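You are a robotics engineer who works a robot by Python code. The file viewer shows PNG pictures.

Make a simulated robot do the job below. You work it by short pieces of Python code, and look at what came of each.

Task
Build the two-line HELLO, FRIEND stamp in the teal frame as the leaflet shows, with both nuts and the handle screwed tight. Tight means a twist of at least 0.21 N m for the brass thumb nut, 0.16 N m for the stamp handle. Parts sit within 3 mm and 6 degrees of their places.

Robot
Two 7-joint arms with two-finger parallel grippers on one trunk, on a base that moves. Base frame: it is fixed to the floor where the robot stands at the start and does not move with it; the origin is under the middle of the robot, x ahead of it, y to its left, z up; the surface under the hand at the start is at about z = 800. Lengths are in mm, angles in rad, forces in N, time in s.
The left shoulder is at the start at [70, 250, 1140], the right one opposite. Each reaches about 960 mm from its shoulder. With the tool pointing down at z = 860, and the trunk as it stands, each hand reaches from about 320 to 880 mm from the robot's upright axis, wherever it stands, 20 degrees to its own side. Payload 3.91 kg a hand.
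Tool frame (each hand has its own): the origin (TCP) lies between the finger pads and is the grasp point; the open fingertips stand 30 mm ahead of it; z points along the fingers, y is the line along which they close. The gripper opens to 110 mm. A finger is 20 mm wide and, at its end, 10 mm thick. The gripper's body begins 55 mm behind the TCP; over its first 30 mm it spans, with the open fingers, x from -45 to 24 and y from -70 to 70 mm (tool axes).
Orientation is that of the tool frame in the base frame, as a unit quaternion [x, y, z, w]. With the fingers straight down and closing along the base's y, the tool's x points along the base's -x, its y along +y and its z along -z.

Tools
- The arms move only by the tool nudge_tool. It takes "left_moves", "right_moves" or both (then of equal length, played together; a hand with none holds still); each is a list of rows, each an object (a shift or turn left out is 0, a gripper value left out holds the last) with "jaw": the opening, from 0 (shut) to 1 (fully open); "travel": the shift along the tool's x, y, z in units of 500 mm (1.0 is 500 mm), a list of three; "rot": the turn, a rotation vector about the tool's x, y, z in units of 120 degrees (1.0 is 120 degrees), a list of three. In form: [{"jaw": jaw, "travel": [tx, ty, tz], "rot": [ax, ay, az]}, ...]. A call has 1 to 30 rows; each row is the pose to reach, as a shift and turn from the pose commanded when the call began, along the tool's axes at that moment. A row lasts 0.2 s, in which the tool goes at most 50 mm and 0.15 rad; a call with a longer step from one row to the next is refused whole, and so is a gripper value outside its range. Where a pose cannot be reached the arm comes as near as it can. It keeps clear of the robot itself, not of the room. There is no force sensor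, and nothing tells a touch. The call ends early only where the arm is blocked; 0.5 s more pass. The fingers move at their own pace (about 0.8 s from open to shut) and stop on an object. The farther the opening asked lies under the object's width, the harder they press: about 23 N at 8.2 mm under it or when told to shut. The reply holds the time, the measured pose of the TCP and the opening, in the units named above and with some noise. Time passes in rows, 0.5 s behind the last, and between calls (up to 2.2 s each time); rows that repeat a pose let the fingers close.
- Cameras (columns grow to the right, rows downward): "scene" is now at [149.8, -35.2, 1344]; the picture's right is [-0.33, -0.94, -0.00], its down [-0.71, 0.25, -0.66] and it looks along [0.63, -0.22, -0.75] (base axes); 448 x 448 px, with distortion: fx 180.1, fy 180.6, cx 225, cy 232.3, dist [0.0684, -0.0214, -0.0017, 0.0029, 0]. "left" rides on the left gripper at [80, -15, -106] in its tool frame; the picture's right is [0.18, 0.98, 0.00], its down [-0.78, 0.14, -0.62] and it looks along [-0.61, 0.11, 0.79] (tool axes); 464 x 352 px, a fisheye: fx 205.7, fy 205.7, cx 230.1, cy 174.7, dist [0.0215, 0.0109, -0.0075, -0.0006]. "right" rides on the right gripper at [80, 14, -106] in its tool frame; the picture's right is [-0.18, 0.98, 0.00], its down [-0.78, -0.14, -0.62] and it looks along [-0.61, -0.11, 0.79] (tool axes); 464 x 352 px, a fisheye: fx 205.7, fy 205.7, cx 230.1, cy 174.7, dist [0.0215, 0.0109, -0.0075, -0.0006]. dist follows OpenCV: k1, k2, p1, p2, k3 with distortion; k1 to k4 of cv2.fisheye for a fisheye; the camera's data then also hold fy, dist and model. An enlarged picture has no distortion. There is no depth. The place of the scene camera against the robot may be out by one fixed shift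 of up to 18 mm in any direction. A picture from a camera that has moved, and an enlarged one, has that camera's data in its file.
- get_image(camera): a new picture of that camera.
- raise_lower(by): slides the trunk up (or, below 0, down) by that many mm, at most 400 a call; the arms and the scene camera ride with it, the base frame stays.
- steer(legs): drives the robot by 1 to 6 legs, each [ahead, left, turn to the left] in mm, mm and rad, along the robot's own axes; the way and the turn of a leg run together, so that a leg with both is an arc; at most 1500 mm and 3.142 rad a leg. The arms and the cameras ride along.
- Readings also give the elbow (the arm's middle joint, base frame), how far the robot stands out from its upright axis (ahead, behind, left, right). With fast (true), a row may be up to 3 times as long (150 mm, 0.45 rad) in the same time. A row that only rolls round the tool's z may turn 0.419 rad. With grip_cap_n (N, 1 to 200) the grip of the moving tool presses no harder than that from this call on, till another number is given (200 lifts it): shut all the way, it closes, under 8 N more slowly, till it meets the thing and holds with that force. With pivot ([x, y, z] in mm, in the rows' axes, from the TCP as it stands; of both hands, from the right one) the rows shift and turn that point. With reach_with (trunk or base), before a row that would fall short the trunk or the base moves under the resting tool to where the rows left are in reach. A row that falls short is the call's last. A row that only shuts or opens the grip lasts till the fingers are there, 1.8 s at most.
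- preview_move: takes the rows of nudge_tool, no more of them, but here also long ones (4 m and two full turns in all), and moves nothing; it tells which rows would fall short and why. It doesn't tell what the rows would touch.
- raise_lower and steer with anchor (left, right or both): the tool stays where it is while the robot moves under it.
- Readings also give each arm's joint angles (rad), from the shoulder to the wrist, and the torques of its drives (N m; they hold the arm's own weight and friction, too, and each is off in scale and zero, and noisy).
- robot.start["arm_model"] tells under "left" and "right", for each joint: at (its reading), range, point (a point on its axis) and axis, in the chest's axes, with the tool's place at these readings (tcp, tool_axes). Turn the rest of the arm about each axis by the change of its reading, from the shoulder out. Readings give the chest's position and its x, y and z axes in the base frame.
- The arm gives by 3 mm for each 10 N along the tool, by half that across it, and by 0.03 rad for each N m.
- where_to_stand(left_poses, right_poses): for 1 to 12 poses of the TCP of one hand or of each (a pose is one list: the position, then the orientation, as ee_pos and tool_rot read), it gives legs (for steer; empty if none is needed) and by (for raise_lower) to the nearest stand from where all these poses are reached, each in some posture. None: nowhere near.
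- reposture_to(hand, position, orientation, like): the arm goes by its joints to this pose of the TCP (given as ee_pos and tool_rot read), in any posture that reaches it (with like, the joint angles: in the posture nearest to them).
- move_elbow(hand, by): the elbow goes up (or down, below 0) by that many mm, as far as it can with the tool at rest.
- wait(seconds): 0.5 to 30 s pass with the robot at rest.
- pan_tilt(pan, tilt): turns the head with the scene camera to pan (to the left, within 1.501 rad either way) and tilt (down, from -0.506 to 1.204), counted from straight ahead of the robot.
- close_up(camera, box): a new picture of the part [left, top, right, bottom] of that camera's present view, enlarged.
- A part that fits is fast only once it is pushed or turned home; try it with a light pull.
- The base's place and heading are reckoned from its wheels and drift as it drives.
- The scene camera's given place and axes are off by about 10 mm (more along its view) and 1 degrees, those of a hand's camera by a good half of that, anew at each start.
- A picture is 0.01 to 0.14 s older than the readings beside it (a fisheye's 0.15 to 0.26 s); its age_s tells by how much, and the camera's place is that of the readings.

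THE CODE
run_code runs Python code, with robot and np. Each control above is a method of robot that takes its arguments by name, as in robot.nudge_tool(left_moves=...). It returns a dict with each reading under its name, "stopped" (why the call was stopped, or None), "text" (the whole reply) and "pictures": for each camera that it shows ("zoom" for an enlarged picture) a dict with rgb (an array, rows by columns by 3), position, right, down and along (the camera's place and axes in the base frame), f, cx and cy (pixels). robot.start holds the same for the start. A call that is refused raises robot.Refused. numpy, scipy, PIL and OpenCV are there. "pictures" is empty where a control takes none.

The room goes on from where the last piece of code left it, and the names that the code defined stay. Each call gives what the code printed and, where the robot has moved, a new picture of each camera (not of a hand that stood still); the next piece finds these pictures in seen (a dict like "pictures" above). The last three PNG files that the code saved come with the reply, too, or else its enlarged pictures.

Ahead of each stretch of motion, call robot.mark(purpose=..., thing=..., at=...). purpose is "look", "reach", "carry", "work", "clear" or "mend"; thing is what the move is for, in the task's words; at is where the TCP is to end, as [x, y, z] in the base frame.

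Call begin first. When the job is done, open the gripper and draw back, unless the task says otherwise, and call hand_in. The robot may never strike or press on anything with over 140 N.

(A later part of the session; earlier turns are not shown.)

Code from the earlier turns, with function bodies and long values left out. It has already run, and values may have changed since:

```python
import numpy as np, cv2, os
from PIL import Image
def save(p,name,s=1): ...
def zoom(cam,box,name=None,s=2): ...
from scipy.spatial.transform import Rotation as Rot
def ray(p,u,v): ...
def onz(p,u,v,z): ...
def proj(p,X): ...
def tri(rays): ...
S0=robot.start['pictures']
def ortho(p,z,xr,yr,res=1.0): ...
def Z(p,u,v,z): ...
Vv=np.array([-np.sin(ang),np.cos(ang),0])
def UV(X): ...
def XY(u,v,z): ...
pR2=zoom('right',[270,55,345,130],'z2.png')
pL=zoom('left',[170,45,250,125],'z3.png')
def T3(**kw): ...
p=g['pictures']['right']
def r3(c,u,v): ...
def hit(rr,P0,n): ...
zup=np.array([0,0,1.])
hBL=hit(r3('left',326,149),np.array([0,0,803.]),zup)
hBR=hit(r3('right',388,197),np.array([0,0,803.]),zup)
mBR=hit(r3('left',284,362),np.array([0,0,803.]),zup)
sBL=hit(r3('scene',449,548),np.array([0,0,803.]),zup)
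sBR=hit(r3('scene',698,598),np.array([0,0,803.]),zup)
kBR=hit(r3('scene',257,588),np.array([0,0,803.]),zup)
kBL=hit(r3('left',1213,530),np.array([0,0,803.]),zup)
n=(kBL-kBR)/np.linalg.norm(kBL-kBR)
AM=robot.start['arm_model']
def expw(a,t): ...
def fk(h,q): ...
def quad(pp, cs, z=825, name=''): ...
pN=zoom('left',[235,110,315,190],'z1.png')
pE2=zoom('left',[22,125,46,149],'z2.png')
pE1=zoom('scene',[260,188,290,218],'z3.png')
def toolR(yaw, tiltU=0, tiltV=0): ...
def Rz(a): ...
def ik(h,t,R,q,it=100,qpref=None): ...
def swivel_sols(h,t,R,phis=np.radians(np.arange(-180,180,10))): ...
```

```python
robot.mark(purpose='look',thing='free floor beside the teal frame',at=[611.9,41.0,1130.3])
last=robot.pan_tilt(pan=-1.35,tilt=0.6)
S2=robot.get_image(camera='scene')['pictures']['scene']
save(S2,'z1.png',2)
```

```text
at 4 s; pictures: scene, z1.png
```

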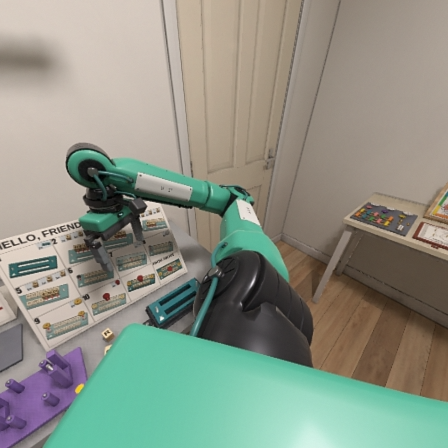

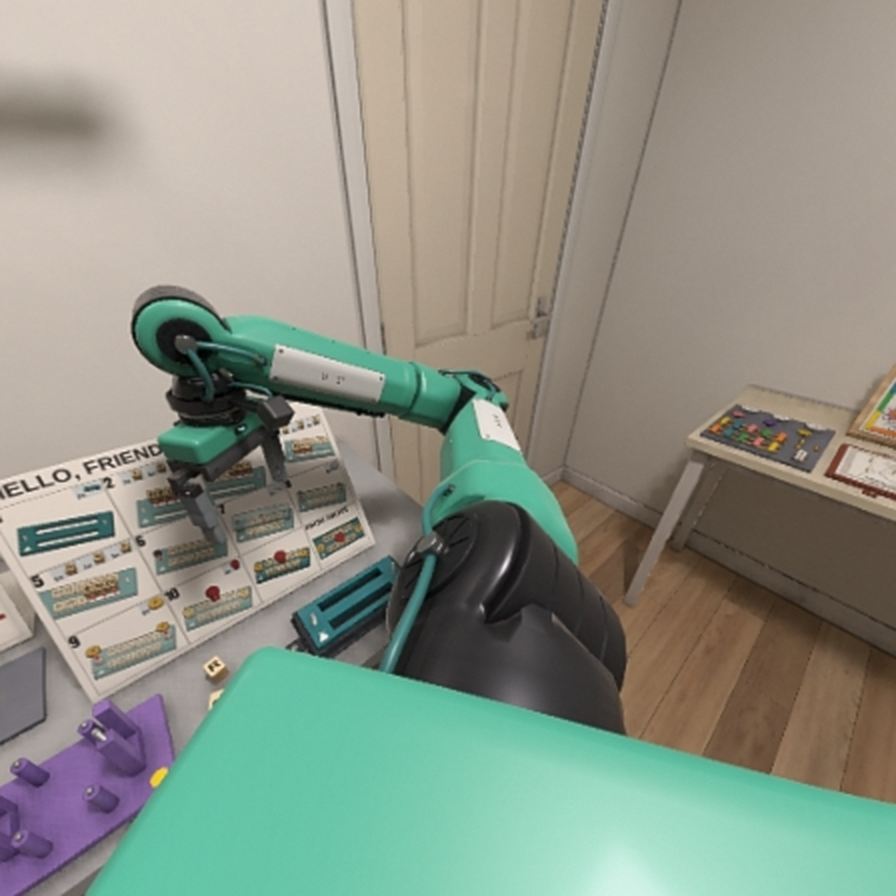

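```python
for nm,u,v,z in [('leg',630,603,0),('corner',563,482,0),('desk corner',687,437,760),('desk',896,512,760),('table end',385,480,800),('table end',420,510,800)]:
    print(nm,UV(Z(S2,u,v,z)))
zoom('scene',[115,200,190,275],'z1.png')
zoom('scene',[135,265,210,340],'z2.png')
zoom('scene',[340,180,448,270],'z3.png')
```

```text
leg [  375.13 -1248.32     0.  ]
corner [ 1061.05 -1746.8      0.  ]
desk corner [  438.48 -1311.84   760.  ]
desk [  -25.33 -1304.4    760.  ]
table end [ 822.86 -400.82  800.  ]
table end [ 668.92 -402.12  800.  ]
at 4 s; pictures: z1.png, z2.png, z3.png
```

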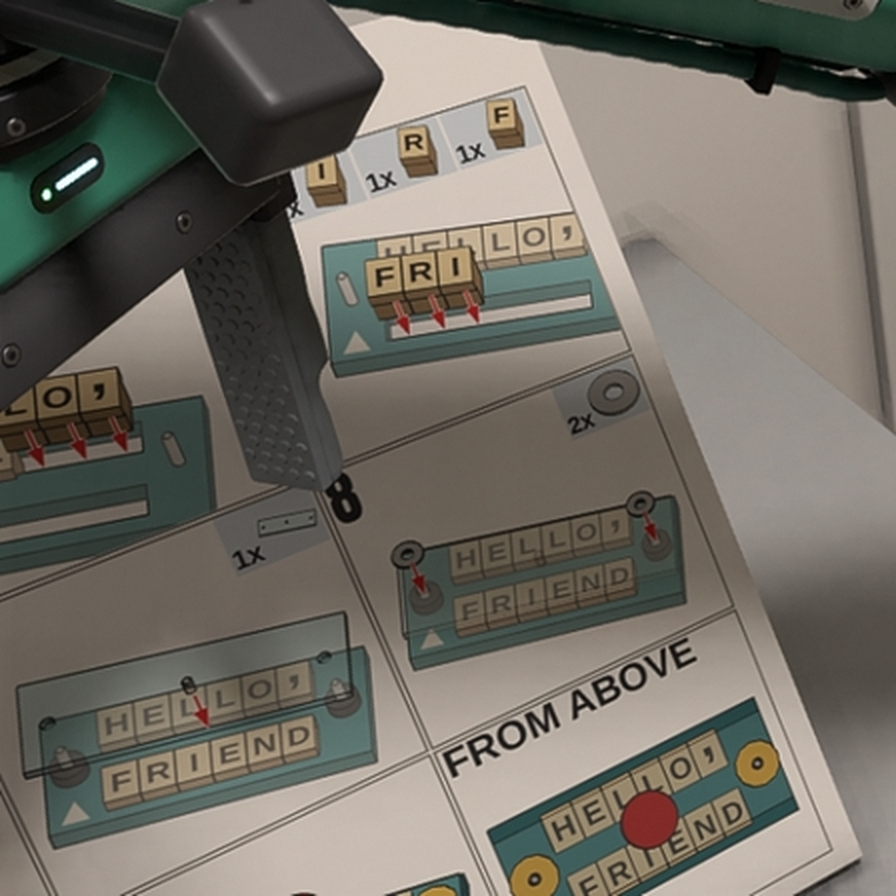

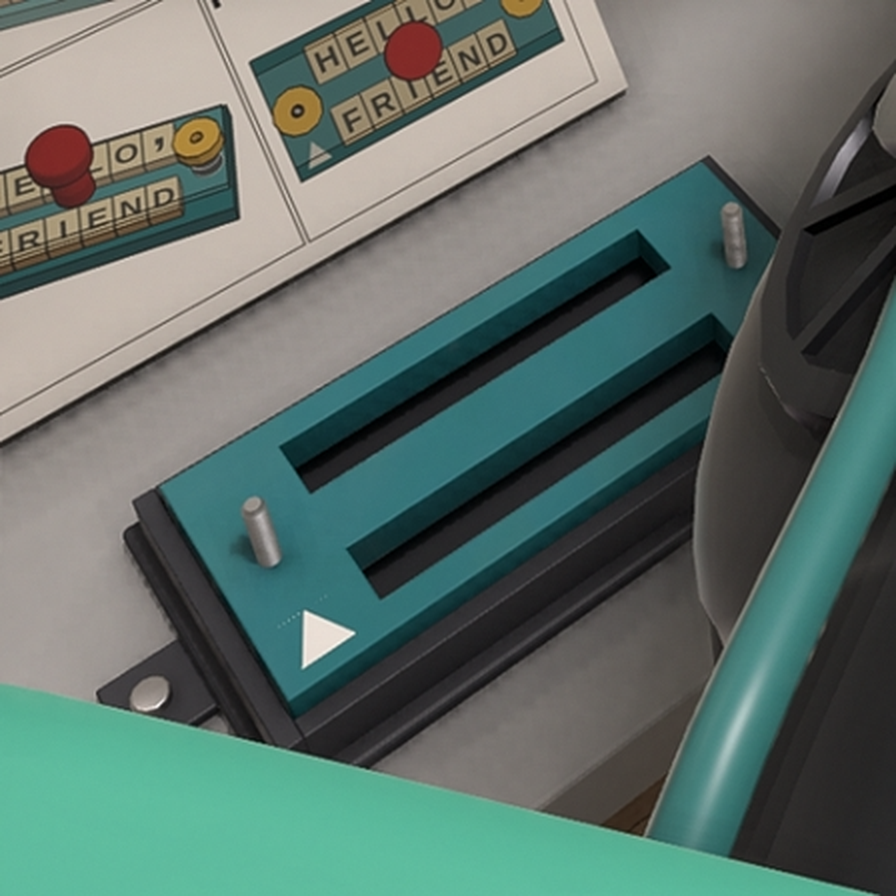

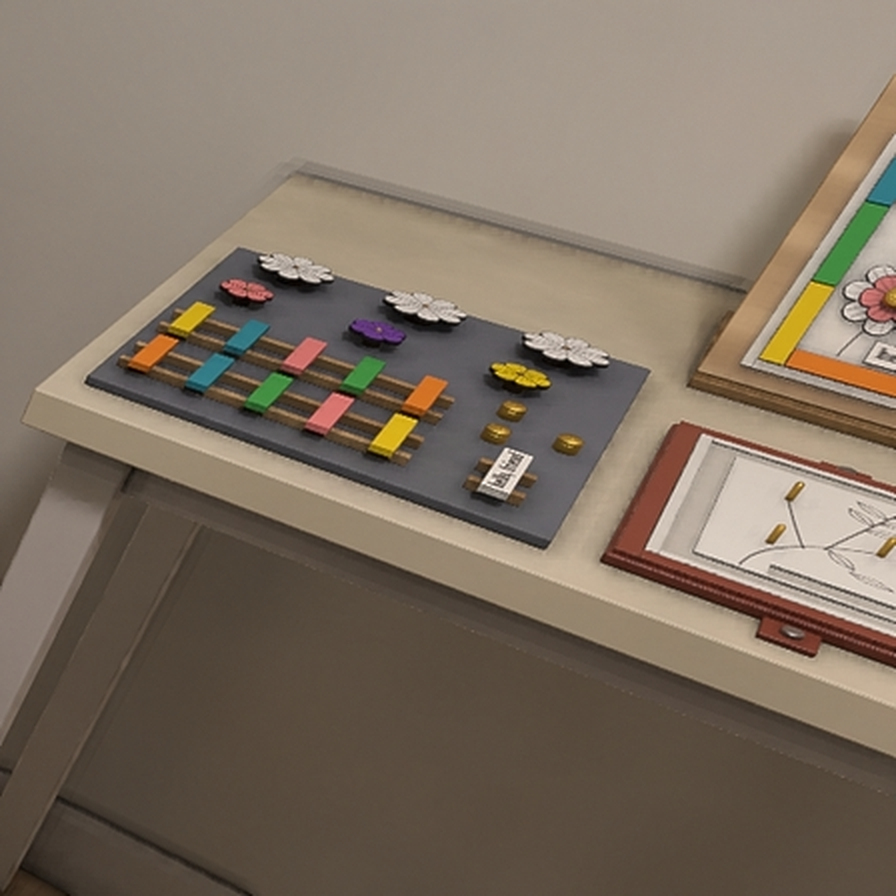

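```python
def obox(p0,e1,e2,e3):
    p0,e1,e2,e3=[np.array(a,float) for a in (p0,e1,e2,e3)]
    A=np.stack([e/np.linalg.norm(e) for e in (e1,e2,e3)]);return (p0+(e1+e2+e3)/2,A,np.array([np.linalg.norm(e) for e in (e1,e2,e3)])/2)
def leaflet(bl,br):
    bl=np.array([*bl,800.]);br=np.array([*br,800.]);e1=br-bl;n=np.cross(zup,e1);n/=np.linalg.norm(n)
    e2=n*148+zup*266;e3=np.cross(e1,e2);e3=-e3/np.linalg.norm(e3)*5
    return obox(bl,e1,e2,e3)
OB={'hello':leaflet((597,165),(610,-262)),'mill':leaflet((771,665),(773,230)),'pink':leaflet((191,1015),(590,875)),
 'wall':obox((1020,-2000,0),(200,0,0),(0,4000,0),(0,0,2500)),'wall2':obox((-2000,1255,0),(4000,0,0),(0,200,0),(0,0,2500)),
 'purple':obox((445,88,800),(105,0,0),(0,178,0),(0,0,120)),'printer':obox((280,735,800),(140,0,0),(0,140,0),(0,0,75)),
 'table':obox((402,-400,770),(620,0,0),(0,1650,0),(0,0,30)),'wood':obox((-700,607,770),(1100,0,0),(0,650,0),(0,0,30))}
def sdf(P,b):
    c,A,h=b;q=np.abs((P-c)@A.T)-h
    return np.linalg.norm(np.maximum(q,0),axis=1)+np.minimum(q.max(1),0)
def grip_pts(open_=40,hand='left'):
    P=[]
    for sy in (-1,1):
        for z in np.arange(-55,31,12.1):
            th=10+ (30-z)/85*10
            for x in(-10,10):
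                P+= [[x,sy*open_/2,z,0],[x,sy*(open_/2+th),z,0]]
    for x in(-45,24):
        for y in np.linspace(-72,72,7):
            for z in(-55,-85,-110): P.append([x,y,z,0])
    sg=-1 if hand=='left' else 1
    P+=[[0,0,-130,45],[0,0,-190,60],[88,sg*16,-118,28],[55,sg*10,-130,15]]
    return np.array(P,float)
def chestT(base):
    u,v,hd,zc=base;return np.array([u,v,zc]),Rz(np.radians(hd))
def clearance(base,hand,t,R,E,open_=40,skip=()):
    c,Rc=chestT(base);sg=1 if hand=='left' else -1
    S=c+Rc@np.array([66,250*sg,0]);Wr=t-190*R[:,2]
    s=np.linspace(0,1,12)[:,None]
    P=np.vstack([S+(E-S)*s,E+(Wr-E)*s]);rad=np.r_[np.full(12,65),np.linspace(58,48,12)]
    G=grip_pts(open_,hand);Pg=t+G[:,:3]@R.T
    a=min(((sdf(P,b)-rad).min(),k) for k,b in OB.items())
    g=min(((sdf(Pg,b)-G[:,3]).min(),k) for k,b in OB.items() if k not in skip and k!='table')
    return a,g
def sols(base,hand,t,R,phis=np.arange(-40,140,10),mg=0.1):
    c,Rc=chestT(base);out=[]
    for ph,q,m,E in swivel_sols(hand,Rc.T@(np.array(t,float)-c),Rc.T@R,np.radians(phis)):
        if m>mg: out.append((ph,q,m,c+Rc@E))
    return out
def tR(yaw,pitch=0):
    # yaw of tool x (camera side); pitch>0 leans the hand's body toward the camera side
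    return toolR(yaw)@expw(np.array([0,1.,0]),np.radians(-pitch))
print(tR(180,25))
def tipTCP(tip,R): return np.array(tip,float)-R[:,2]*30
R_=tR(203,25);tE2=tipTCP((977,67,817),R_)
for base in [(50,100,-35,1300),(80,80,-30,1300),(100,50,-30,1350),(100,100,-40,1300)]:
    print(base)
    for nm,t,R in [('E2',tE2,R_),('frameR',(530,-220,865),tR(-90)),('frameL',(490,-120,865),tR(-90)),('frameR+',(530,-220,865),tR(90)),('N',(441,634,850),tR(42)),('N',(441,634,850),tR(222)),('L1',(456,385,850),tR(97)),('R',(539,30,850),tR(-76))]:
        ss=sols(base,'left',t,R)
        print('  ',nm,[(int(ph),int(clearance(base,'left',np.array(t,float),R,E)[0][0])) for ph,q,m,E in ss if q[5]<0], clearance(base,'left',np.array(t,float),R,np.zeros(3))[1])
```

```text
[[-0.91  0.    0.42]
 [ 0.    1.   -0.  ]
 [-0.42  0.   -0.91]]
(50, 100, -35, 1300)
   E2 [(40, 0), (50, -3), (59, -9), (70, -15), (80, -22), (90, -30), (100, -37), (110, -42), (119, -43), (130, -44)] (np.float64(10.392510190413873), 'wall')
   frameR [(50, 144), (59, 144), (70, 144), (80, 135), (90, 115)] (np.float64(59.421400608382015), 'hello')
   frameL [(50, 177), (59, 167), (70, 149), (80, 120), (90, 99), (100, 95), (110, 96)] (np.float64(92.31338978909334), 'hello')
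   frameR+ [(50, 144), (59, 144), (70, 144), (80, 135), (90, 115), (100, 105), (110, 102), (119, 78), (130, 47)] (np.float64(59.421400608382015), 'hello')
   N [(-40, 146), (-29, 146), (-20, 146), (110, 146), (119, 146), (130, 146)] (np.float64(24.363052022828306), 'wood')
   N [(-40, 146), (-29, 146), (-20, 146), (110, 146), (119, 146), (130, 146)] (np.float64(24.363052022828306), 'wood')
   L1 [(20, 121), (100, 121), (110, 121), (119, 121), (130, 121)] (np.float64(71.78648416168403), 'purple')
   R [(59, 85), (70, 85), (80, 85), (90, 84), (100, 80), (110, 75)] (np.float64(8.644783667609525), 'purple')
(80, 80, -30, 1300)
   E2 [(40, 11), (50, 5), (59, 0), (70, -8), (80, -16), (90, -28), (100, -40), (110, -48), (119, -48), (130, -47)] (np.float64(10.392510190413873), 'wall')
   frameR [(50, 144), (59, 144), (70, 143), (80, 126), (90, 103), (100, 92)] (np.float64(59.421400608382015), 'hello')
   frameL [(50, 177), (59, 161), (70, 141), (80, 111), (90, 87), (100, 82), (110, 87), (119, 55)] (np.float64(92.31338978909334), 'hello')
   frameR+ [(50, 144), (59, 144), (70, 143), (80, 126), (90, 103), (100, 92), (110, 89), (119, 76), (130, 44)] (np.float64(59.421400608382015), 'hello')
   N [(-40, 146), (-29, 146), (-20, 146), (110, 146), (119, 146), (130, 146)] (np.float64(24.363052022828306), 'wood')
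   N [(-40, 146), (-29, 146), (-20, 146), (110, 146), (119, 146), (130, 146)] (np.float64(24.363052022828306), 'wood')
   L1 [(100, 121), (110, 121), (119, 121), (130, 121)] (np.float64(71.78648416168403), 'purple')
   R [(59, 85), (70, 85), (80, 85), (90, 84), (100, 80), (110, 75)] (np.float64(8.644783667609525), 'purple')
(100, 50, -30, 1350)
   E2 [(40, 22), (50, 18), (59, 11), (70, 3), (80, -5), (90, -15), (100, -26), (110, -37), (119, -43), (130, -42)] (np.float64(10.392510190413873), 'wall')
   frameR [(50, 144), (59, 144), (70, 140), (80, 128), (90, 108), (100, 93)] (np.float64(59.421400608382015), 'hello')
   frameL [(59, 158), (70, 141), (80, 121), (90, 93), (100, 84), (110, 92), (119, 87)] (np.float64(92.31338978909334), 'hello')
   frameR+ [(50, 144), (59, 144), (70, 140), (80, 128), (90, 108), (100, 93), (110, 92), (119, 97), (130, 71)] (np.float64(59.421400608382015), 'hello')
   N [(-40, 146), (-29, 146), (-20, 146), (100, 146), (110, 146), (119, 146)] (np.float64(24.363052022828306), 'wood')
   N [(-40, 146), (-29, 146), (-20, 146), (100, 146), (110, 146), (119, 146), (130, 146)] (np.float64(24.363052022828306), 'wood')
   L1 [(20, 121), (90, 121), (100, 121), (110, 121), (119, 121), (130, 121)] (np.float64(71.78648416168403), 'purple')
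   R [(59, 85), (70, 85), (80, 85), (90, 85), (100, 82), (110, 78)] (np.float64(8.644783667609525), 'purple')
(100, 100, -40, 1300)
   E2 [(50, 32), (59, 23), (70, 14), (80, 0), (90, -15), (100, -29), (110, -38), (119, -41), (130, -43)] (np.float64(10.392510190413873), 'wall')
   frameR [(50, 144), (59, 138), (70, 121), (80, 99), (90, 68), (100, 49), (110, 45), (119, 49)] (np.float64(59.421400608382015), 'hello')
   frameL [(50, 163), (59, 144), (70, 120), (80, 89), (90, 52), (100, 35), (110, 41), (119, 53), (130, 17)] (np.float64(92.31338978909334), 'hello')
   frameR+ [(50, 144), (59, 138), (70, 121), (80, 99), (90, 68), (100, 49), (110, 45), (119, 49), (130, 37)] (np.float64(59.421400608382015), 'hello')
   N [(-40, 146), (110, 146), (119, 146)] (np.float64(24.363052022828306), 'wood')
   N [(-40, 146), (110, 146), (119, 146), (130, 146)] (np.float64(24.363052022828306), 'wood')
   L1 [(0, 121), (110, 121), (119, 121), (130, 120)] (np.float64(71.78648416168403), 'purple')
   R [(59, 85), (70, 85), (80, 85), (90, 84), (100, 79), (110, 74), (119, 56)] (np.float64(8.644783667609525), 'purple')
at 4 s; pictures: none, as the robot has not moved
```

```python
def camR(p): 
    M=np.stack([p['right'],p['down'],p['along']],1);u,s,vt=np.linalg.svd(M);return u@vt
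def tcp(hand='left',r=None):
    r=r or last; return np.array(r[hand+'_ee_pos'],float),Rot.from_quat(r[hand+'_tool_rot']).as_matrix()
t,R=tcp()
pf1=zoom('left',[120,115,190,185],None);pf2=zoom('left',[280,140,350,210],None)
print(R.T@(pf1['position']-t)); print(R.T@camR(pf1))
def draw(p,pts,name,s=2,col=(0,255,0),lines=None):
    im=cv2.resize(p['rgb'],None,fx=s,fy=s,interpolation=cv2.INTER_CUBIC).copy()
    if len(pts):
        uv=(proj(p,pts)+.5)*s-.5
        for u,v in uv:
            if abs(u)<1e4 and abs(v)<1e4: cv2.circle(im,(int(round(u*16)),int(round(v*16))),40,col,1,cv2.LINE_AA,4)
        for a,b in (lines or []):
            cv2.line(im,tuple(int(round(x*16)) for x in uv[a]),tuple(int(round(x*16)) for x in uv[b]),col,1,cv2.LINE_AA,4)
    Image.fromarray(im).save(name)
P=np.array([[x,y*55,z] for y in(-1,1) for x in(-10,10) for z in (30,0,-30)])
draw(pf1,t+P@R.T,'z1.png');draw(pf2,t+P@R.T,'z2.png')
zoom('scene',[70,185,145,275],'z3.png')
```

```text
[  78.54  -13.43 -108.77]
[[ 0.18 -0.78 -0.61]
 [ 0.98  0.14  0.11]
 [-0.   -0.62  0.79]]
at 4 s; pictures: z1.png, z2.png, z3.png
```

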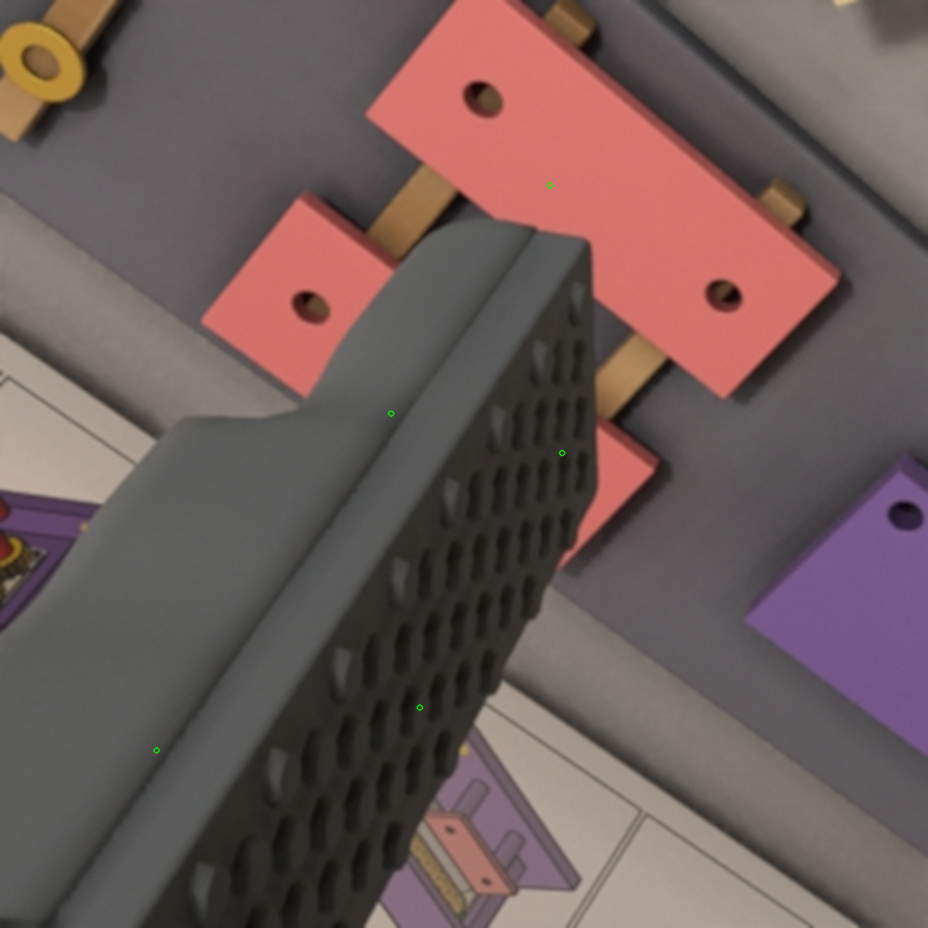

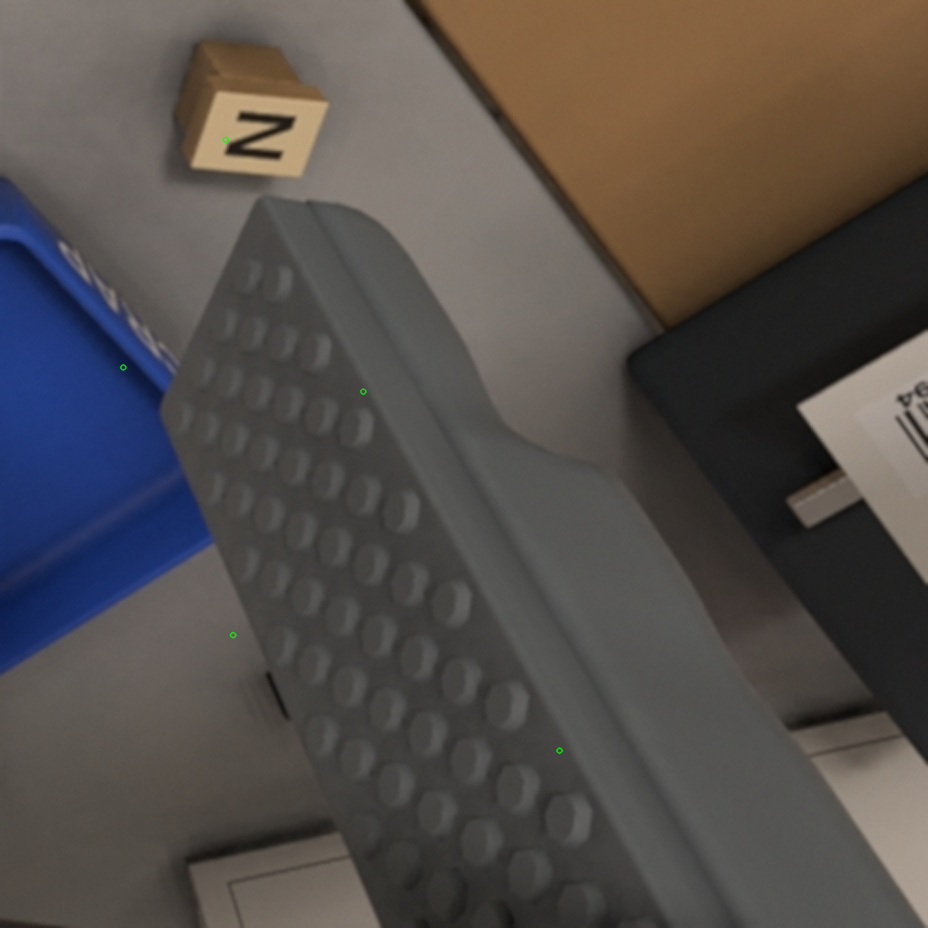

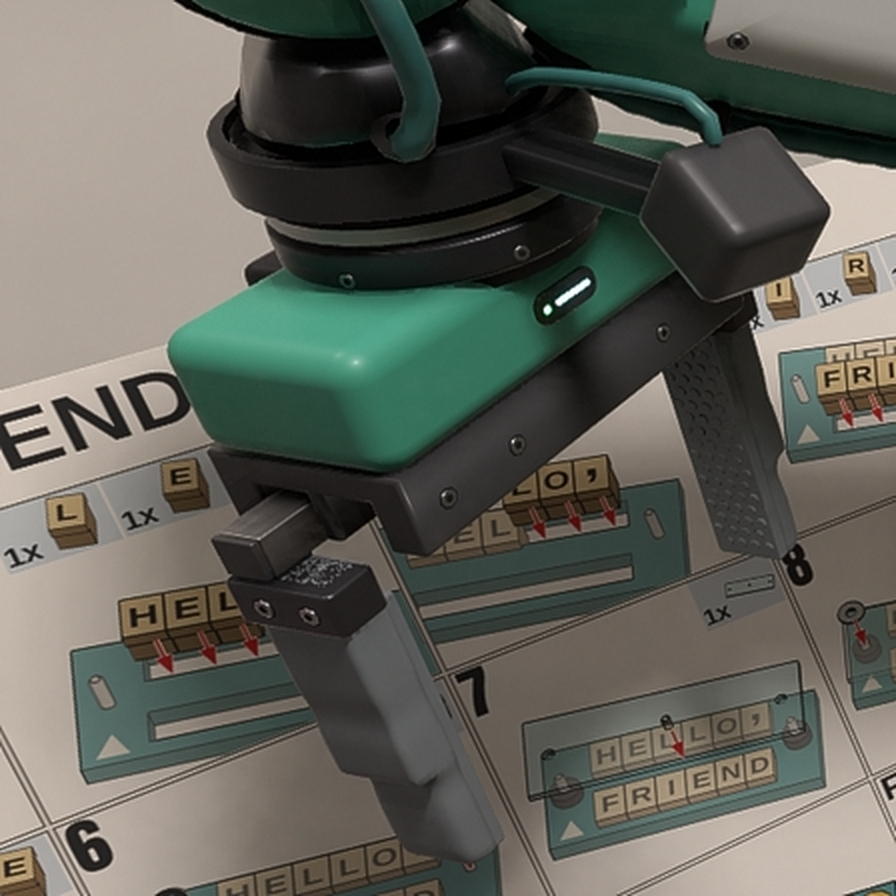

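```python
from scipy.optimize import least_squares
from scipy.ndimage import map_coordinates, gaussian_filter
t,R=tcp()
M0={'left':(R.T@(pf1['position']-t),R.T@camR(pf1))}
def toolcam(p,hand='left',d=None):
    # picture's camera expressed in the tool frame with the mount correction d (shift, rotvec)
    d=CAL[hand] if d is None else d
    q=dict(p);tm,Rm=M0[hand];Rm2=Rot.from_rotvec(d[3:6]).as_matrix()@Rm
    q['position']=tm+d[:3];q['right'],q['down'],q['along']=Rm2.T;return q
CAL={'left':np.zeros(6)}
obs=[(pf1,(589,240),(10,-1,30)),(pf1,(597,497),(-10,-1,30)),(pf2,(263,195),(10,1,30)),(pf2,(160,411),(-10,1,30))]
lin=[(pf1,(133,925),(10,-1)),(pf1,(362,925),(-10,-1)),(pf2,(655,925),(10,1)),(pf2,(378,925),(-10,1))]
def finger_res(x,w=1/3.):
    r=[]
    for p_,uv,(a,s,z) in obs:
        r+=list((proj(toolcam(p_,d=x[:6]),[a,s*(54.9+x[6]),z])[0]-((np.array(uv)+.5)/2-.5))*2*w)
    return r
def res(x):
    r=finger_res(x)
    for p_,uv,(a,s) in lin:
        q=proj(toolcam(p_,d=x[:6]),[[a,s*(54.9+x[6]),30],[a,s*(54.9+x[6]),-30]]);dd=q[1]-q[0];dd/=np.linalg.norm(dd);e=(np.array(uv)+.5)/2-.5-q[0]
        r.append((e[0]*dd[1]-e[1]*dd[0])*2/6)
    return np.r_[r,x[:3]/5,x[3:6]/0.008,(x[6]-0.5)/0.5]
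s=least_squares(res,np.zeros(7),x_scale=[1,1,1,.01,.01,.01,1]);print(s.x[:3],np.degrees(s.x[3:6]),s.x[6],s.fun, M0['left'][0]+s.x[:3])
print(np.sqrt(np.diag(np.linalg.inv(s.jac.T@s.jac))))
CAL['left']=s.x[:6].copy()
P=np.array([[x,y*(54.9+s.x[6]),z] for y in(-1,1) for x in(-10,10) for z in (30,0,-30)])
draw(toolcam(pf1),P,'z1.png',lines=[(0,2),(3,5),(0,3)]);draw(toolcam(pf2),P,'z2.png',lines=[(6,8),(9,11),(6,9)])
```

```text
[ 3.28 -1.91 -0.36] [0.47 0.11 0.09] 1.0979519466410064 [-0.38 -0.53  0.06  0.2   0.02 -0.87 -0.06  0.91 -0.24 -0.75 -0.74  1.29  0.66 -0.38 -0.07  1.02  0.24  0.19  1.2 ] [  81.82  -15.33 -109.13]
[0.69 0.62 1.1  0.   0.   0.   0.38]
at 4 s; pictures: z1.png, z2.png
```

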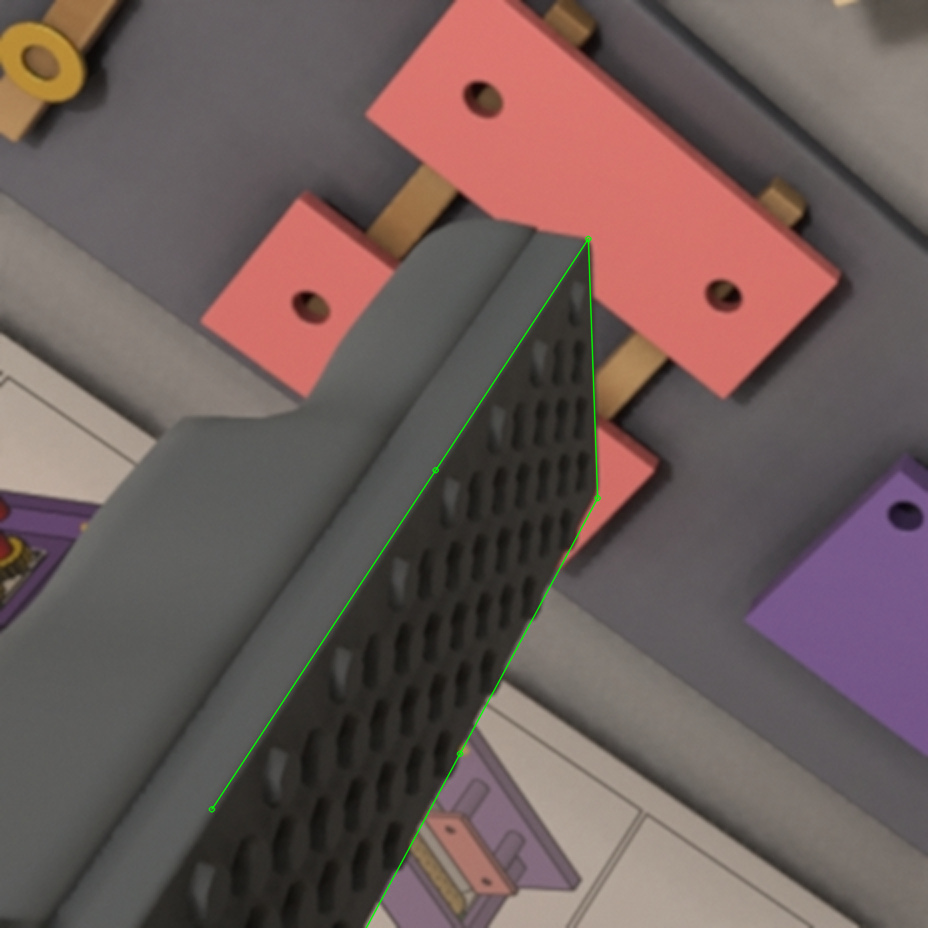

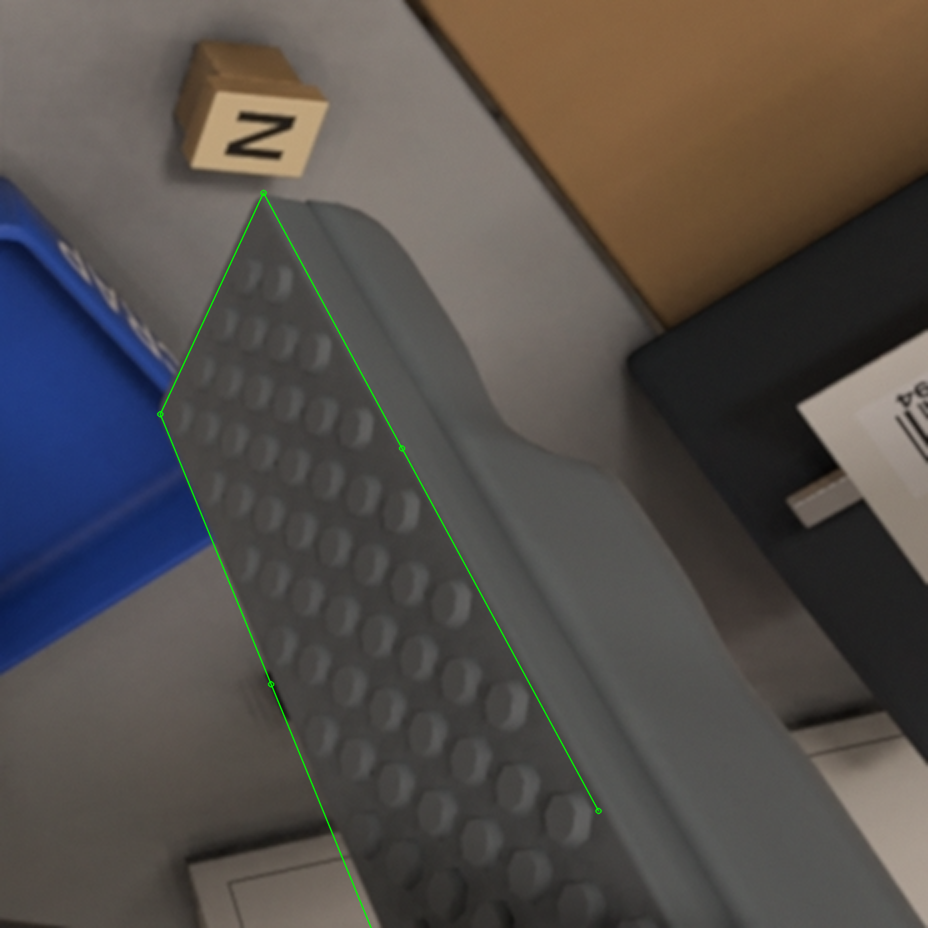

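```python
_sw=swivel_sols
def swivel_sols(h,t,R,phis):
    out=_sw(h,t,R,phis);w=lambda x:(x+np.pi)%(2*np.pi)-np.pi;res=[]
    for ph,q,m,E in out:
        res.append((ph,q,m,E))
        q2=q.copy();q2[0]=w(q[0]+np.pi);q2[1]=np.pi-q[1];q2[2]=w(q[2]+np.pi)
        if q2[0]<-1.2:q2[0]+=2*np.pi
        res.append((ph,q2,np.minimum(q2-AM[h]['lim'][:,0],AM[h]['lim'][:,1]-q2).min(),E))
    return res
R_=tR(203,27);tE2=tipTCP((977,67,817),R_)
for base in [(100,60,-45,1400),(110,60,-45,1450),(110,60,-45,1500),(110,60,-60,1450),(110,60,-60,1500),(130,20,-45,1480),(130,0,-35,1480),(140,-60,-25,1480)]:
    ss=sols(base,'left',tE2,R_,mg=0.05)
    print(base,[(int(round(ph)),int(clearance(base,'left',tE2,R_,E)[0][0])) for ph,q,m,E in ss if q[5]<0]);print('     ',[q for ph,q,m,E in ss if abs(ph-80)<1])
for base in [(60,130,-20,1250),(60,160,-25,1250),(60,130,-20,1150),(80,130,-20,1350),(80,100,-15,1300)]:
    print(base)
    for nm,t,R in [('frameR',(530,-220,865),tR(-90)),('frameR up',(530,-220,980),tR(-90)),('frameL',(490,-120,865),tR(-90)),('N',(441,634,850),tR(42)),('L1',(456,385,850),tR(97)),('R',(539,30,850),tR(-76))]:
        ss=sols(base,'left',t,R)
        print('  ',nm,[(int(round(ph)),int(clearance(base,'left',np.array(t,float),R,E)[0][0])) for ph,q,m,E in ss if q[5]<0],[q for ph,q,m,E in ss if abs(ph-80)<1 and q[5]<0])
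```

```text
(100, 60, -45, 1400) [(40, 36), (50, 31), (60, 25), (70, 17), (80, 6), (90, -5), (100, -17), (110, -30), (120, -41), (130, -46)]
      [array([ 0.84,  0.87, -1.4 ,  0.96,  0.83, -0.93,  1.62]), array([ 0.84,  0.87, -1.4 ,  0.96, -2.31,  0.93, -1.52])]
(110, 60, -45, 1450) [(30, 38), (40, 35), (50, 31), (60, 26), (70, 20), (80, 12), (90, 2), (100, -8), (110, -19), (120, -29), (130, -38)]
      [array([ 0.78,  0.78, -1.38,  0.82,  0.81, -0.84,  1.62]), array([ 0.78,  0.78, -1.38,  0.82, -2.33,  0.84, -1.52])]
(110, 60, -45, 1500) [(30, 26), (40, 24), (50, 21), (60, 18), (70, 14), (80, 10), (90, 5), (100, 0), (110, -4), (120, -10), (130, -15)]
      [array([ 0.75,  0.63, -1.38,  0.53,  0.86, -0.71,  1.52]), array([ 0.75,  0.63, -1.38,  0.53, -2.28,  0.71, -1.63])]
(110, 60, -60, 1450) [(30, 50), (40, 47), (50, 42), (60, 35), (70, 27), (80, 17), (90, 3), (100, -9), (110, -23), (120, -36), (130, -47)]
      [array([ 0.25,  1.04, -0.79,  1.03,  0.7 , -0.86,  1.67]), array([ 0.25,  1.04, -0.79,  1.03, -2.44,  0.86, -1.48])]
(110, 60, -60, 1500) [(20, 45), (30, 44), (40, 42), (50, 38), (60, 32), (70, 25), (80, 17), (90, 9), (100, 0), (110, -9), (120, -19), (130, -27)]
      [array([ 0.32,  0.92, -0.87,  0.81,  0.7 , -0.75,  1.62]), array([ 0.32,  0.92, -0.87,  0.81, -2.44,  0.75, -1.52])]
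(130, 20, -45, 1480) [(30, 44), (40, 42), (50, 37), (60, 31), (70, 25), (80, 17), (90, 8), (100, -2), (110, -13), (120, -24), (130, -33)]
      [array([ 0.66,  0.81, -1.29,  0.85,  0.73, -0.8 ,  1.64]), array([ 0.66,  0.81, -1.29,  0.85, -2.41,  0.8 , -1.5 ])]
(130, 0, -35, 1480) [(30, 31), (40, 29), (50, 25), (60, 20), (70, 15), (80, 9), (90, 3), (100, -4), (110, -12), (120, -20), (130, -27)]
      [array([ 0.83,  0.61, -1.5 ,  0.67,  0.83, -0.75,  1.54]), array([ 0.83,  0.61, -1.5 ,  0.67, -2.31,  0.75, -1.61])]
(140, -60, -25, 1480) [(40, 18), (50, 14), (60, 11), (70, 6), (80, 2), (90, -2), (100, -8), (110, -13), (120, -18), (130, -22)]
      [array([ 0.89,  0.46, -1.59,  0.54,  0.9 , -0.69,  1.39]), array([ 0.89,  0.46, -1.59,  0.54, -2.24,  0.69, -1.75])]
(60, 130, -20, 1250)
   frameR [] []
   frameR up [] []
   frameL [(40, 177), (50, 177), (60, 177), (70, 167), (80, 143), (90, 129), (100, 108)] [array([ 1.43,  0.07, -1.92,  1.56,  1.43, -1.21, -2.82])]
   N [(-40, 146), (-30, 146), (-20, 146), (-20, 146), (-10, 146), (-10, 146), (0, 146), (0, 146), (10, 146), (10, 146), (20, 146), (30, 146), (40, 146), (50, 146), (60, 146), (70, 146), (80, 146), (90, 146), (100, 145), (100, 145), (110, 135), (120, 127), (130, 89)] [array([ 1.82,  2.23, -2.29,  2.07,  1.17, -1.2 , -2.09])]
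   L1 [(20, 121), (30, 121), (40, 121), (70, 121), (80, 121), (90, 121), (100, 121), (110, 109), (120, 101), (130, 85)] [array([-0.28,  1.39, -0.41,  2.37,  0.92, -1.25, -0.18])]
   R [(50, 85), (60, 85), (70, 85), (80, 85), (90, 82), (100, 78), (110, 68)] [array([ 1.4 ,  0.45, -1.94,  1.83,  1.3 , -1.19, -2.66])]
(60, 160, -25, 1250)
   frameR [] []
   frameR up [] []
   frameL [(40, 177), (50, 177), (60, 177), (70, 160), (80, 134), (90, 119), (100, 109)] [array([ 1.43,  0.1 , -1.91,  1.54,  1.43, -1.21, -2.79])]
   N [(-40, 146), (-30, 146), (-30, 146), (-20, 146), (-20, 146), (-10, 146), (-10, 146), (0, 146), (0, 146), (10, 146), (20, 146), (30, 146), (40, 146), (50, 146), (60, 146), (70, 146), (80, 146), (90, 146), (110, 133), (120, 125), (130, 87)] [array([ 1.79,  2.35, -2.27,  2.13,  1.13, -1.21, -2.06])]
   L1 [(30, 121), (40, 121), (70, 121), (80, 121), (90, 121), (100, 121), (110, 99), (120, 84), (130, 88)] [array([-0.5 ,  1.37, -0.22,  2.41,  0.87, -1.26, -0.09])]
   R [(50, 85), (60, 85), (70, 85), (80, 85), (90, 82), (100, 78), (110, 68), (120, 41)] [array([ 1.4 ,  0.49, -1.93,  1.83,  1.29, -1.19, -2.6 ])]
(60, 130, -20, 1150)
   frameR [] []
   frameR up [] []
   frameL [(50, 177), (60, 168), (70, 142), (80, 117), (90, 100), (100, 71), (110, 24)] [array([ 1.57,  0.1 , -1.82,  1.66,  1.55, -1.33, -2.81])]
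   N [(-40, 146), (-30, 146), (-20, 146), (-10, 146), (-10, 146), (10, 146), (20, 146), (30, 146), (40, 146), (50, 146), (60, 146), (70, 146), (80, 146), (90, 143), (100, 123), (110, 102), (110, 102), (120, 62)] [array([ 1.58,  2.25, -1.91,  2.19,  1.37, -1.3 , -2.09])]
   L1 [] []
   R [(40, 85), (50, 85), (60, 85), (70, 85), (80, 82), (90, 78), (100, 65), (110, 32), (120, -2)] [array([ 1.56,  0.49, -1.86,  1.94,  1.45, -1.3 , -2.65])]
(80, 130, -20, 1350)
   frameR [] []
   frameR up [] []
   frameL [(50, 177), (60, 177), (70, 177), (80, 167), (90, 152), (100, 135)] [array([ 1.29,  0.  , -2.03,  1.43,  1.32, -1.09, -2.81])]
   N [(0, 146), (10, 146), (10, 146), (20, 146), (30, 146), (40, 146), (90, 146), (100, 146), (110, 146), (120, 146), (130, 146)] []
   L1 [(50, 121), (60, 121), (70, 121), (80, 121), (90, 121), (100, 121), (110, 121), (120, 121), (130, 121)] [array([-0.19,  1.24, -0.7 ,  2.19,  0.71, -1.15, -0.18])]
   R [(50, 85), (60, 85), (70, 85), (80, 85), (90, 85), (100, 83), (110, 79)] [array([ 1.25,  0.39, -2.01,  1.7 ,  1.15, -1.08, -2.63])]
(80, 100, -15, 1300)
   frameR [] []
   frameR up [] []
   frameL [(40, 177), (50, 177), (60, 177), (70, 174), (80, 156), (90, 141), (100, 122)] [array([ 1.36, -0.  , -1.99,  1.54,  1.36, -1.15, -2.82])]
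   N [(-40, 146), (-10, 146), (0, 146), (0, 146), (10, 146), (10, 146), (20, 146), (20, 146), (30, 146), (40, 146), (50, 146), (60, 146), (70, 146), (90, 146), (100, 146), (110, 146), (120, 145), (130, 136)] []
   L1 [(60, 121), (70, 121), (80, 121), (90, 121), (100, 121), (110, 121), (120, 121), (130, 121)] [array([-0.08,  1.32, -0.7 ,  2.26,  0.84, -1.19, -0.26])]
   R [(50, 85), (60, 85), (70, 85), (80, 85), (90, 84), (100, 80), (110, 76)] [array([ 1.33,  0.39, -1.99,  1.79,  1.21, -1.14, -2.67])]
at 4 s; pictures: none, as the robot has not moved
```

```python
def grip_pts(open_=40,hand='left'):
    P=[]
    for sy in (-1,1):
        for z in np.arange(-55,31,12.1):
            th=10 if z>5 else 17
            for x in(-10,10):
                P+= [[x,sy*open_/2,z,0],[x,sy*(open_/2+th),z,0]]
    for x in(-25,25):
        for y in np.linspace(-72,72,7):
            for z in(-55,-80,-105): P.append([x,y,z,0])
    for y in (-25,25):
        for z in (-70,-105): P.append([-45,y,z,0])
    sg=-1 if hand=='left' else 1
    P+=[[0,0,-125,48],[0,0,-190,60],[88,sg*16,-118,26],[55,sg*10,-130,15]]
    return np.array(P,float)
R_=tR(203,20);tE2=tipTCP((977,67,819),R_)
print(clearance((100,0,0,1400),'left',tE2,R_,np.zeros(3))[1])
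out=[]
for U_ in (100,140):
  for V_ in (0,80,160,240):
    for hd in (-30,-45,-60):
      for zc in (1300,1380,1460):
        base=(U_,V_,hd,zc);ss=[s for s in sols(base,'left',tE2,R_,phis=np.array([60,80,100]),mg=0.1) if s[1][5]<0]
        if len(ss)>=3:
            c=[int(clearance(base,'left',tE2,R_,E)[0][0]) for ph,q,m,E in ss]
            out.append((min(c),base,c,ss[1][1]))
out.sort(key=lambda x:-x[2][1])
for o in out[:14]:print(o)
```

```text
(np.float64(20.003220456431563), 'wall')
(23, (140, 240, -60, 1380), [64, 50, 23], array([ 0.82,  0.98, -1.34,  1.07,  0.99, -1.05,  1.74]))
(23, (140, 160, -60, 1460), [64, 49, 23], array([ 0.54,  0.96, -1.11,  0.95,  0.91, -0.9 ,  1.66]))
(14, (140, 160, -60, 1380), [64, 47, 14], array([ 0.56,  1.12, -1.08,  1.21,  0.93, -1.03,  1.71]))
(28, (140, 240, -60, 1460), [60, 47, 28], array([ 0.75,  0.81, -1.32,  0.77,  1.  , -0.9 ,  1.66]))
(29, (140, 240, -60, 1300), [63, 45, 29], array([ 0.95,  1.11, -1.39,  1.26,  1.04, -1.17,  1.77]))
(16, (140, 80, -60, 1460), [64, 44, 16], array([ 0.26,  1.04, -0.81,  1.06,  0.85, -0.87,  1.6 ]))
(17, (140, 160, -60, 1300), [64, 44, 17], array([ 0.63,  1.25, -1.08,  1.39,  0.99, -1.15,  1.73]))
(17, (140, 80, -45, 1460), [55, 39, 17], array([ 0.79,  0.78, -1.4 ,  0.86,  0.96, -0.86,  1.55]))
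(0, (140, 80, -60, 1380), [64, 39, 0], array([ 0.17,  1.19, -0.67,  1.3 ,  0.88, -1.  ,  1.64]))
(11, (140, 160, -45, 1380), [57, 38, 11], array([ 1.  ,  0.78, -1.56,  0.99,  1.02, -1.02,  1.65]))
(7, (140, 0, -60, 1460), [59, 37, 7], array([-0.05,  1.06, -0.47,  1.1 ,  0.82, -0.83,  1.49]))
(21, (140, 160, -45, 1460), [49, 37, 21], array([ 0.9 ,  0.6 , -1.53,  0.67,  1.05, -0.87,  1.54]))
(2, (140, 80, -45, 1380), [59, 36, 2], array([ 0.88,  0.94, -1.43,  1.13,  0.96, -1.  ,  1.62]))
(13, (140, 160, -45, 1300), [57, 36, 13], array([ 1.14,  0.89, -1.61,  1.19,  1.06, -1.14,  1.69]))
at 4 s; pictures: none, as the robot has not moved
```

```python
for i,b in enumerate([[330,0,464,120],[300,0,420,60]]):
    try:
        pz=zoom('right',b,'z%d.png'%(i+1));print(pz['f'],pz['cx'],pz['cy'])
    except Exception as e: print(e)
```

```text
250.8 -74.0 537.7
264.9 -104.1 567.8
at 4 s; pictures: z1.png, z2.png
```

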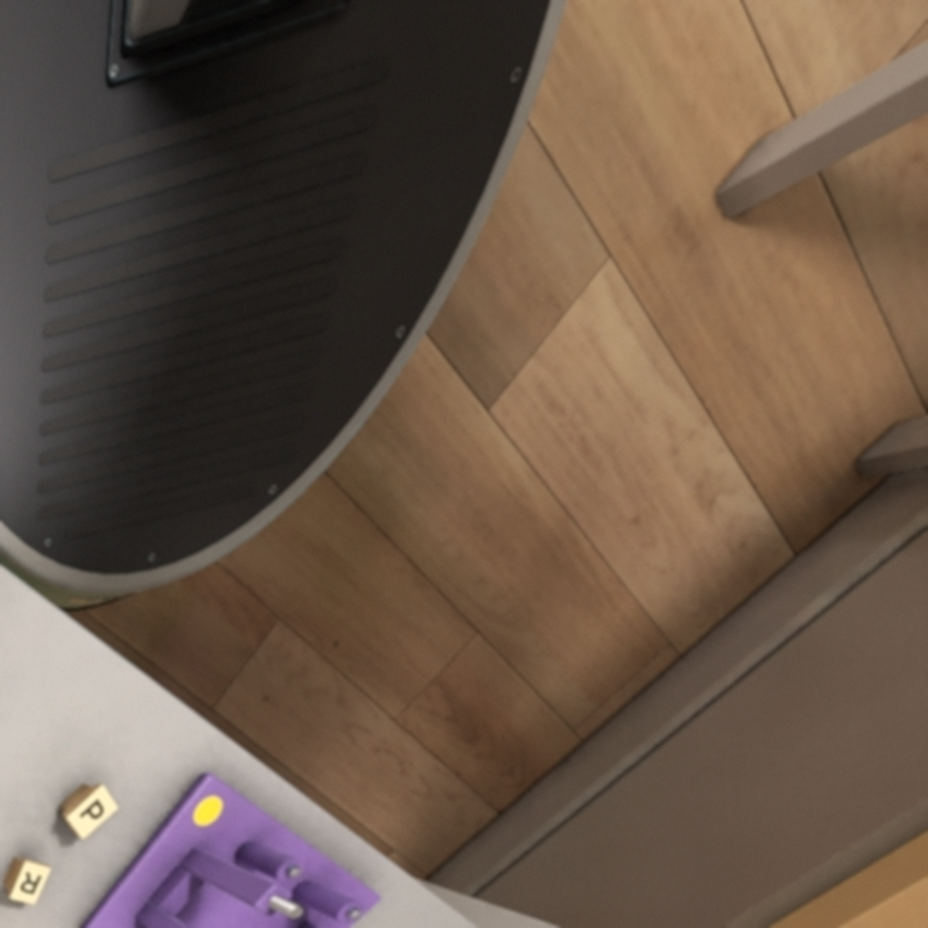

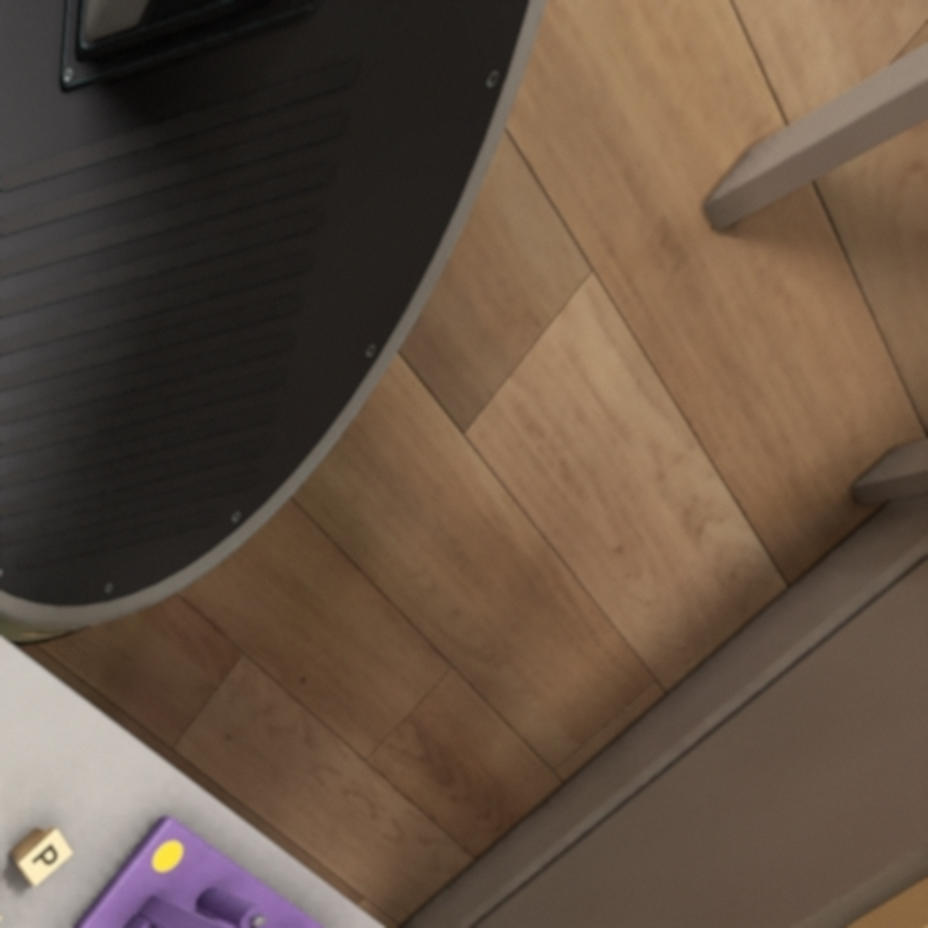

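```python
for z in (200,250,300,350):
    rim=np.array([Z(pz,u,v,z) for u,v in [(548,0),(505,130),(398,353),(295,497),(180,595),(60,622)]])
    print(z,np.linalg.norm(rim[:,:2],axis=1),Z(pz,62,90,z),Z(pz,316,10,z),Z(pz,82,45,z+20))
```

```text
200 [331.36 329.22 323.12 317.98 308.74 287.94] [-74.95 -77.14 200.  ] [-71.91 134.36 200.  ] [-83.68 -69.38 220.  ]
250 [291.74 292.79 295.5  299.92 301.99 292.93] [-53.97 -93.85 250.  ] [-51.08 106.61 250.  ] [-61.78 -86.86 270.  ]
300 [253.06 257.79 270.26 284.54 297.49 299.06] [ -32.99 -110.57  300.  ] [-30.26  78.87 300.  ] [ -39.89 -104.34  320.  ]
350 [215.8  224.91 248.12 272.29 295.36 306.25] [ -12.   -127.28  350.  ] [ -9.43  51.13 350.  ] [ -17.99 -121.82  370.  ]
at 4 s; pictures: none, as the robot has not moved
```

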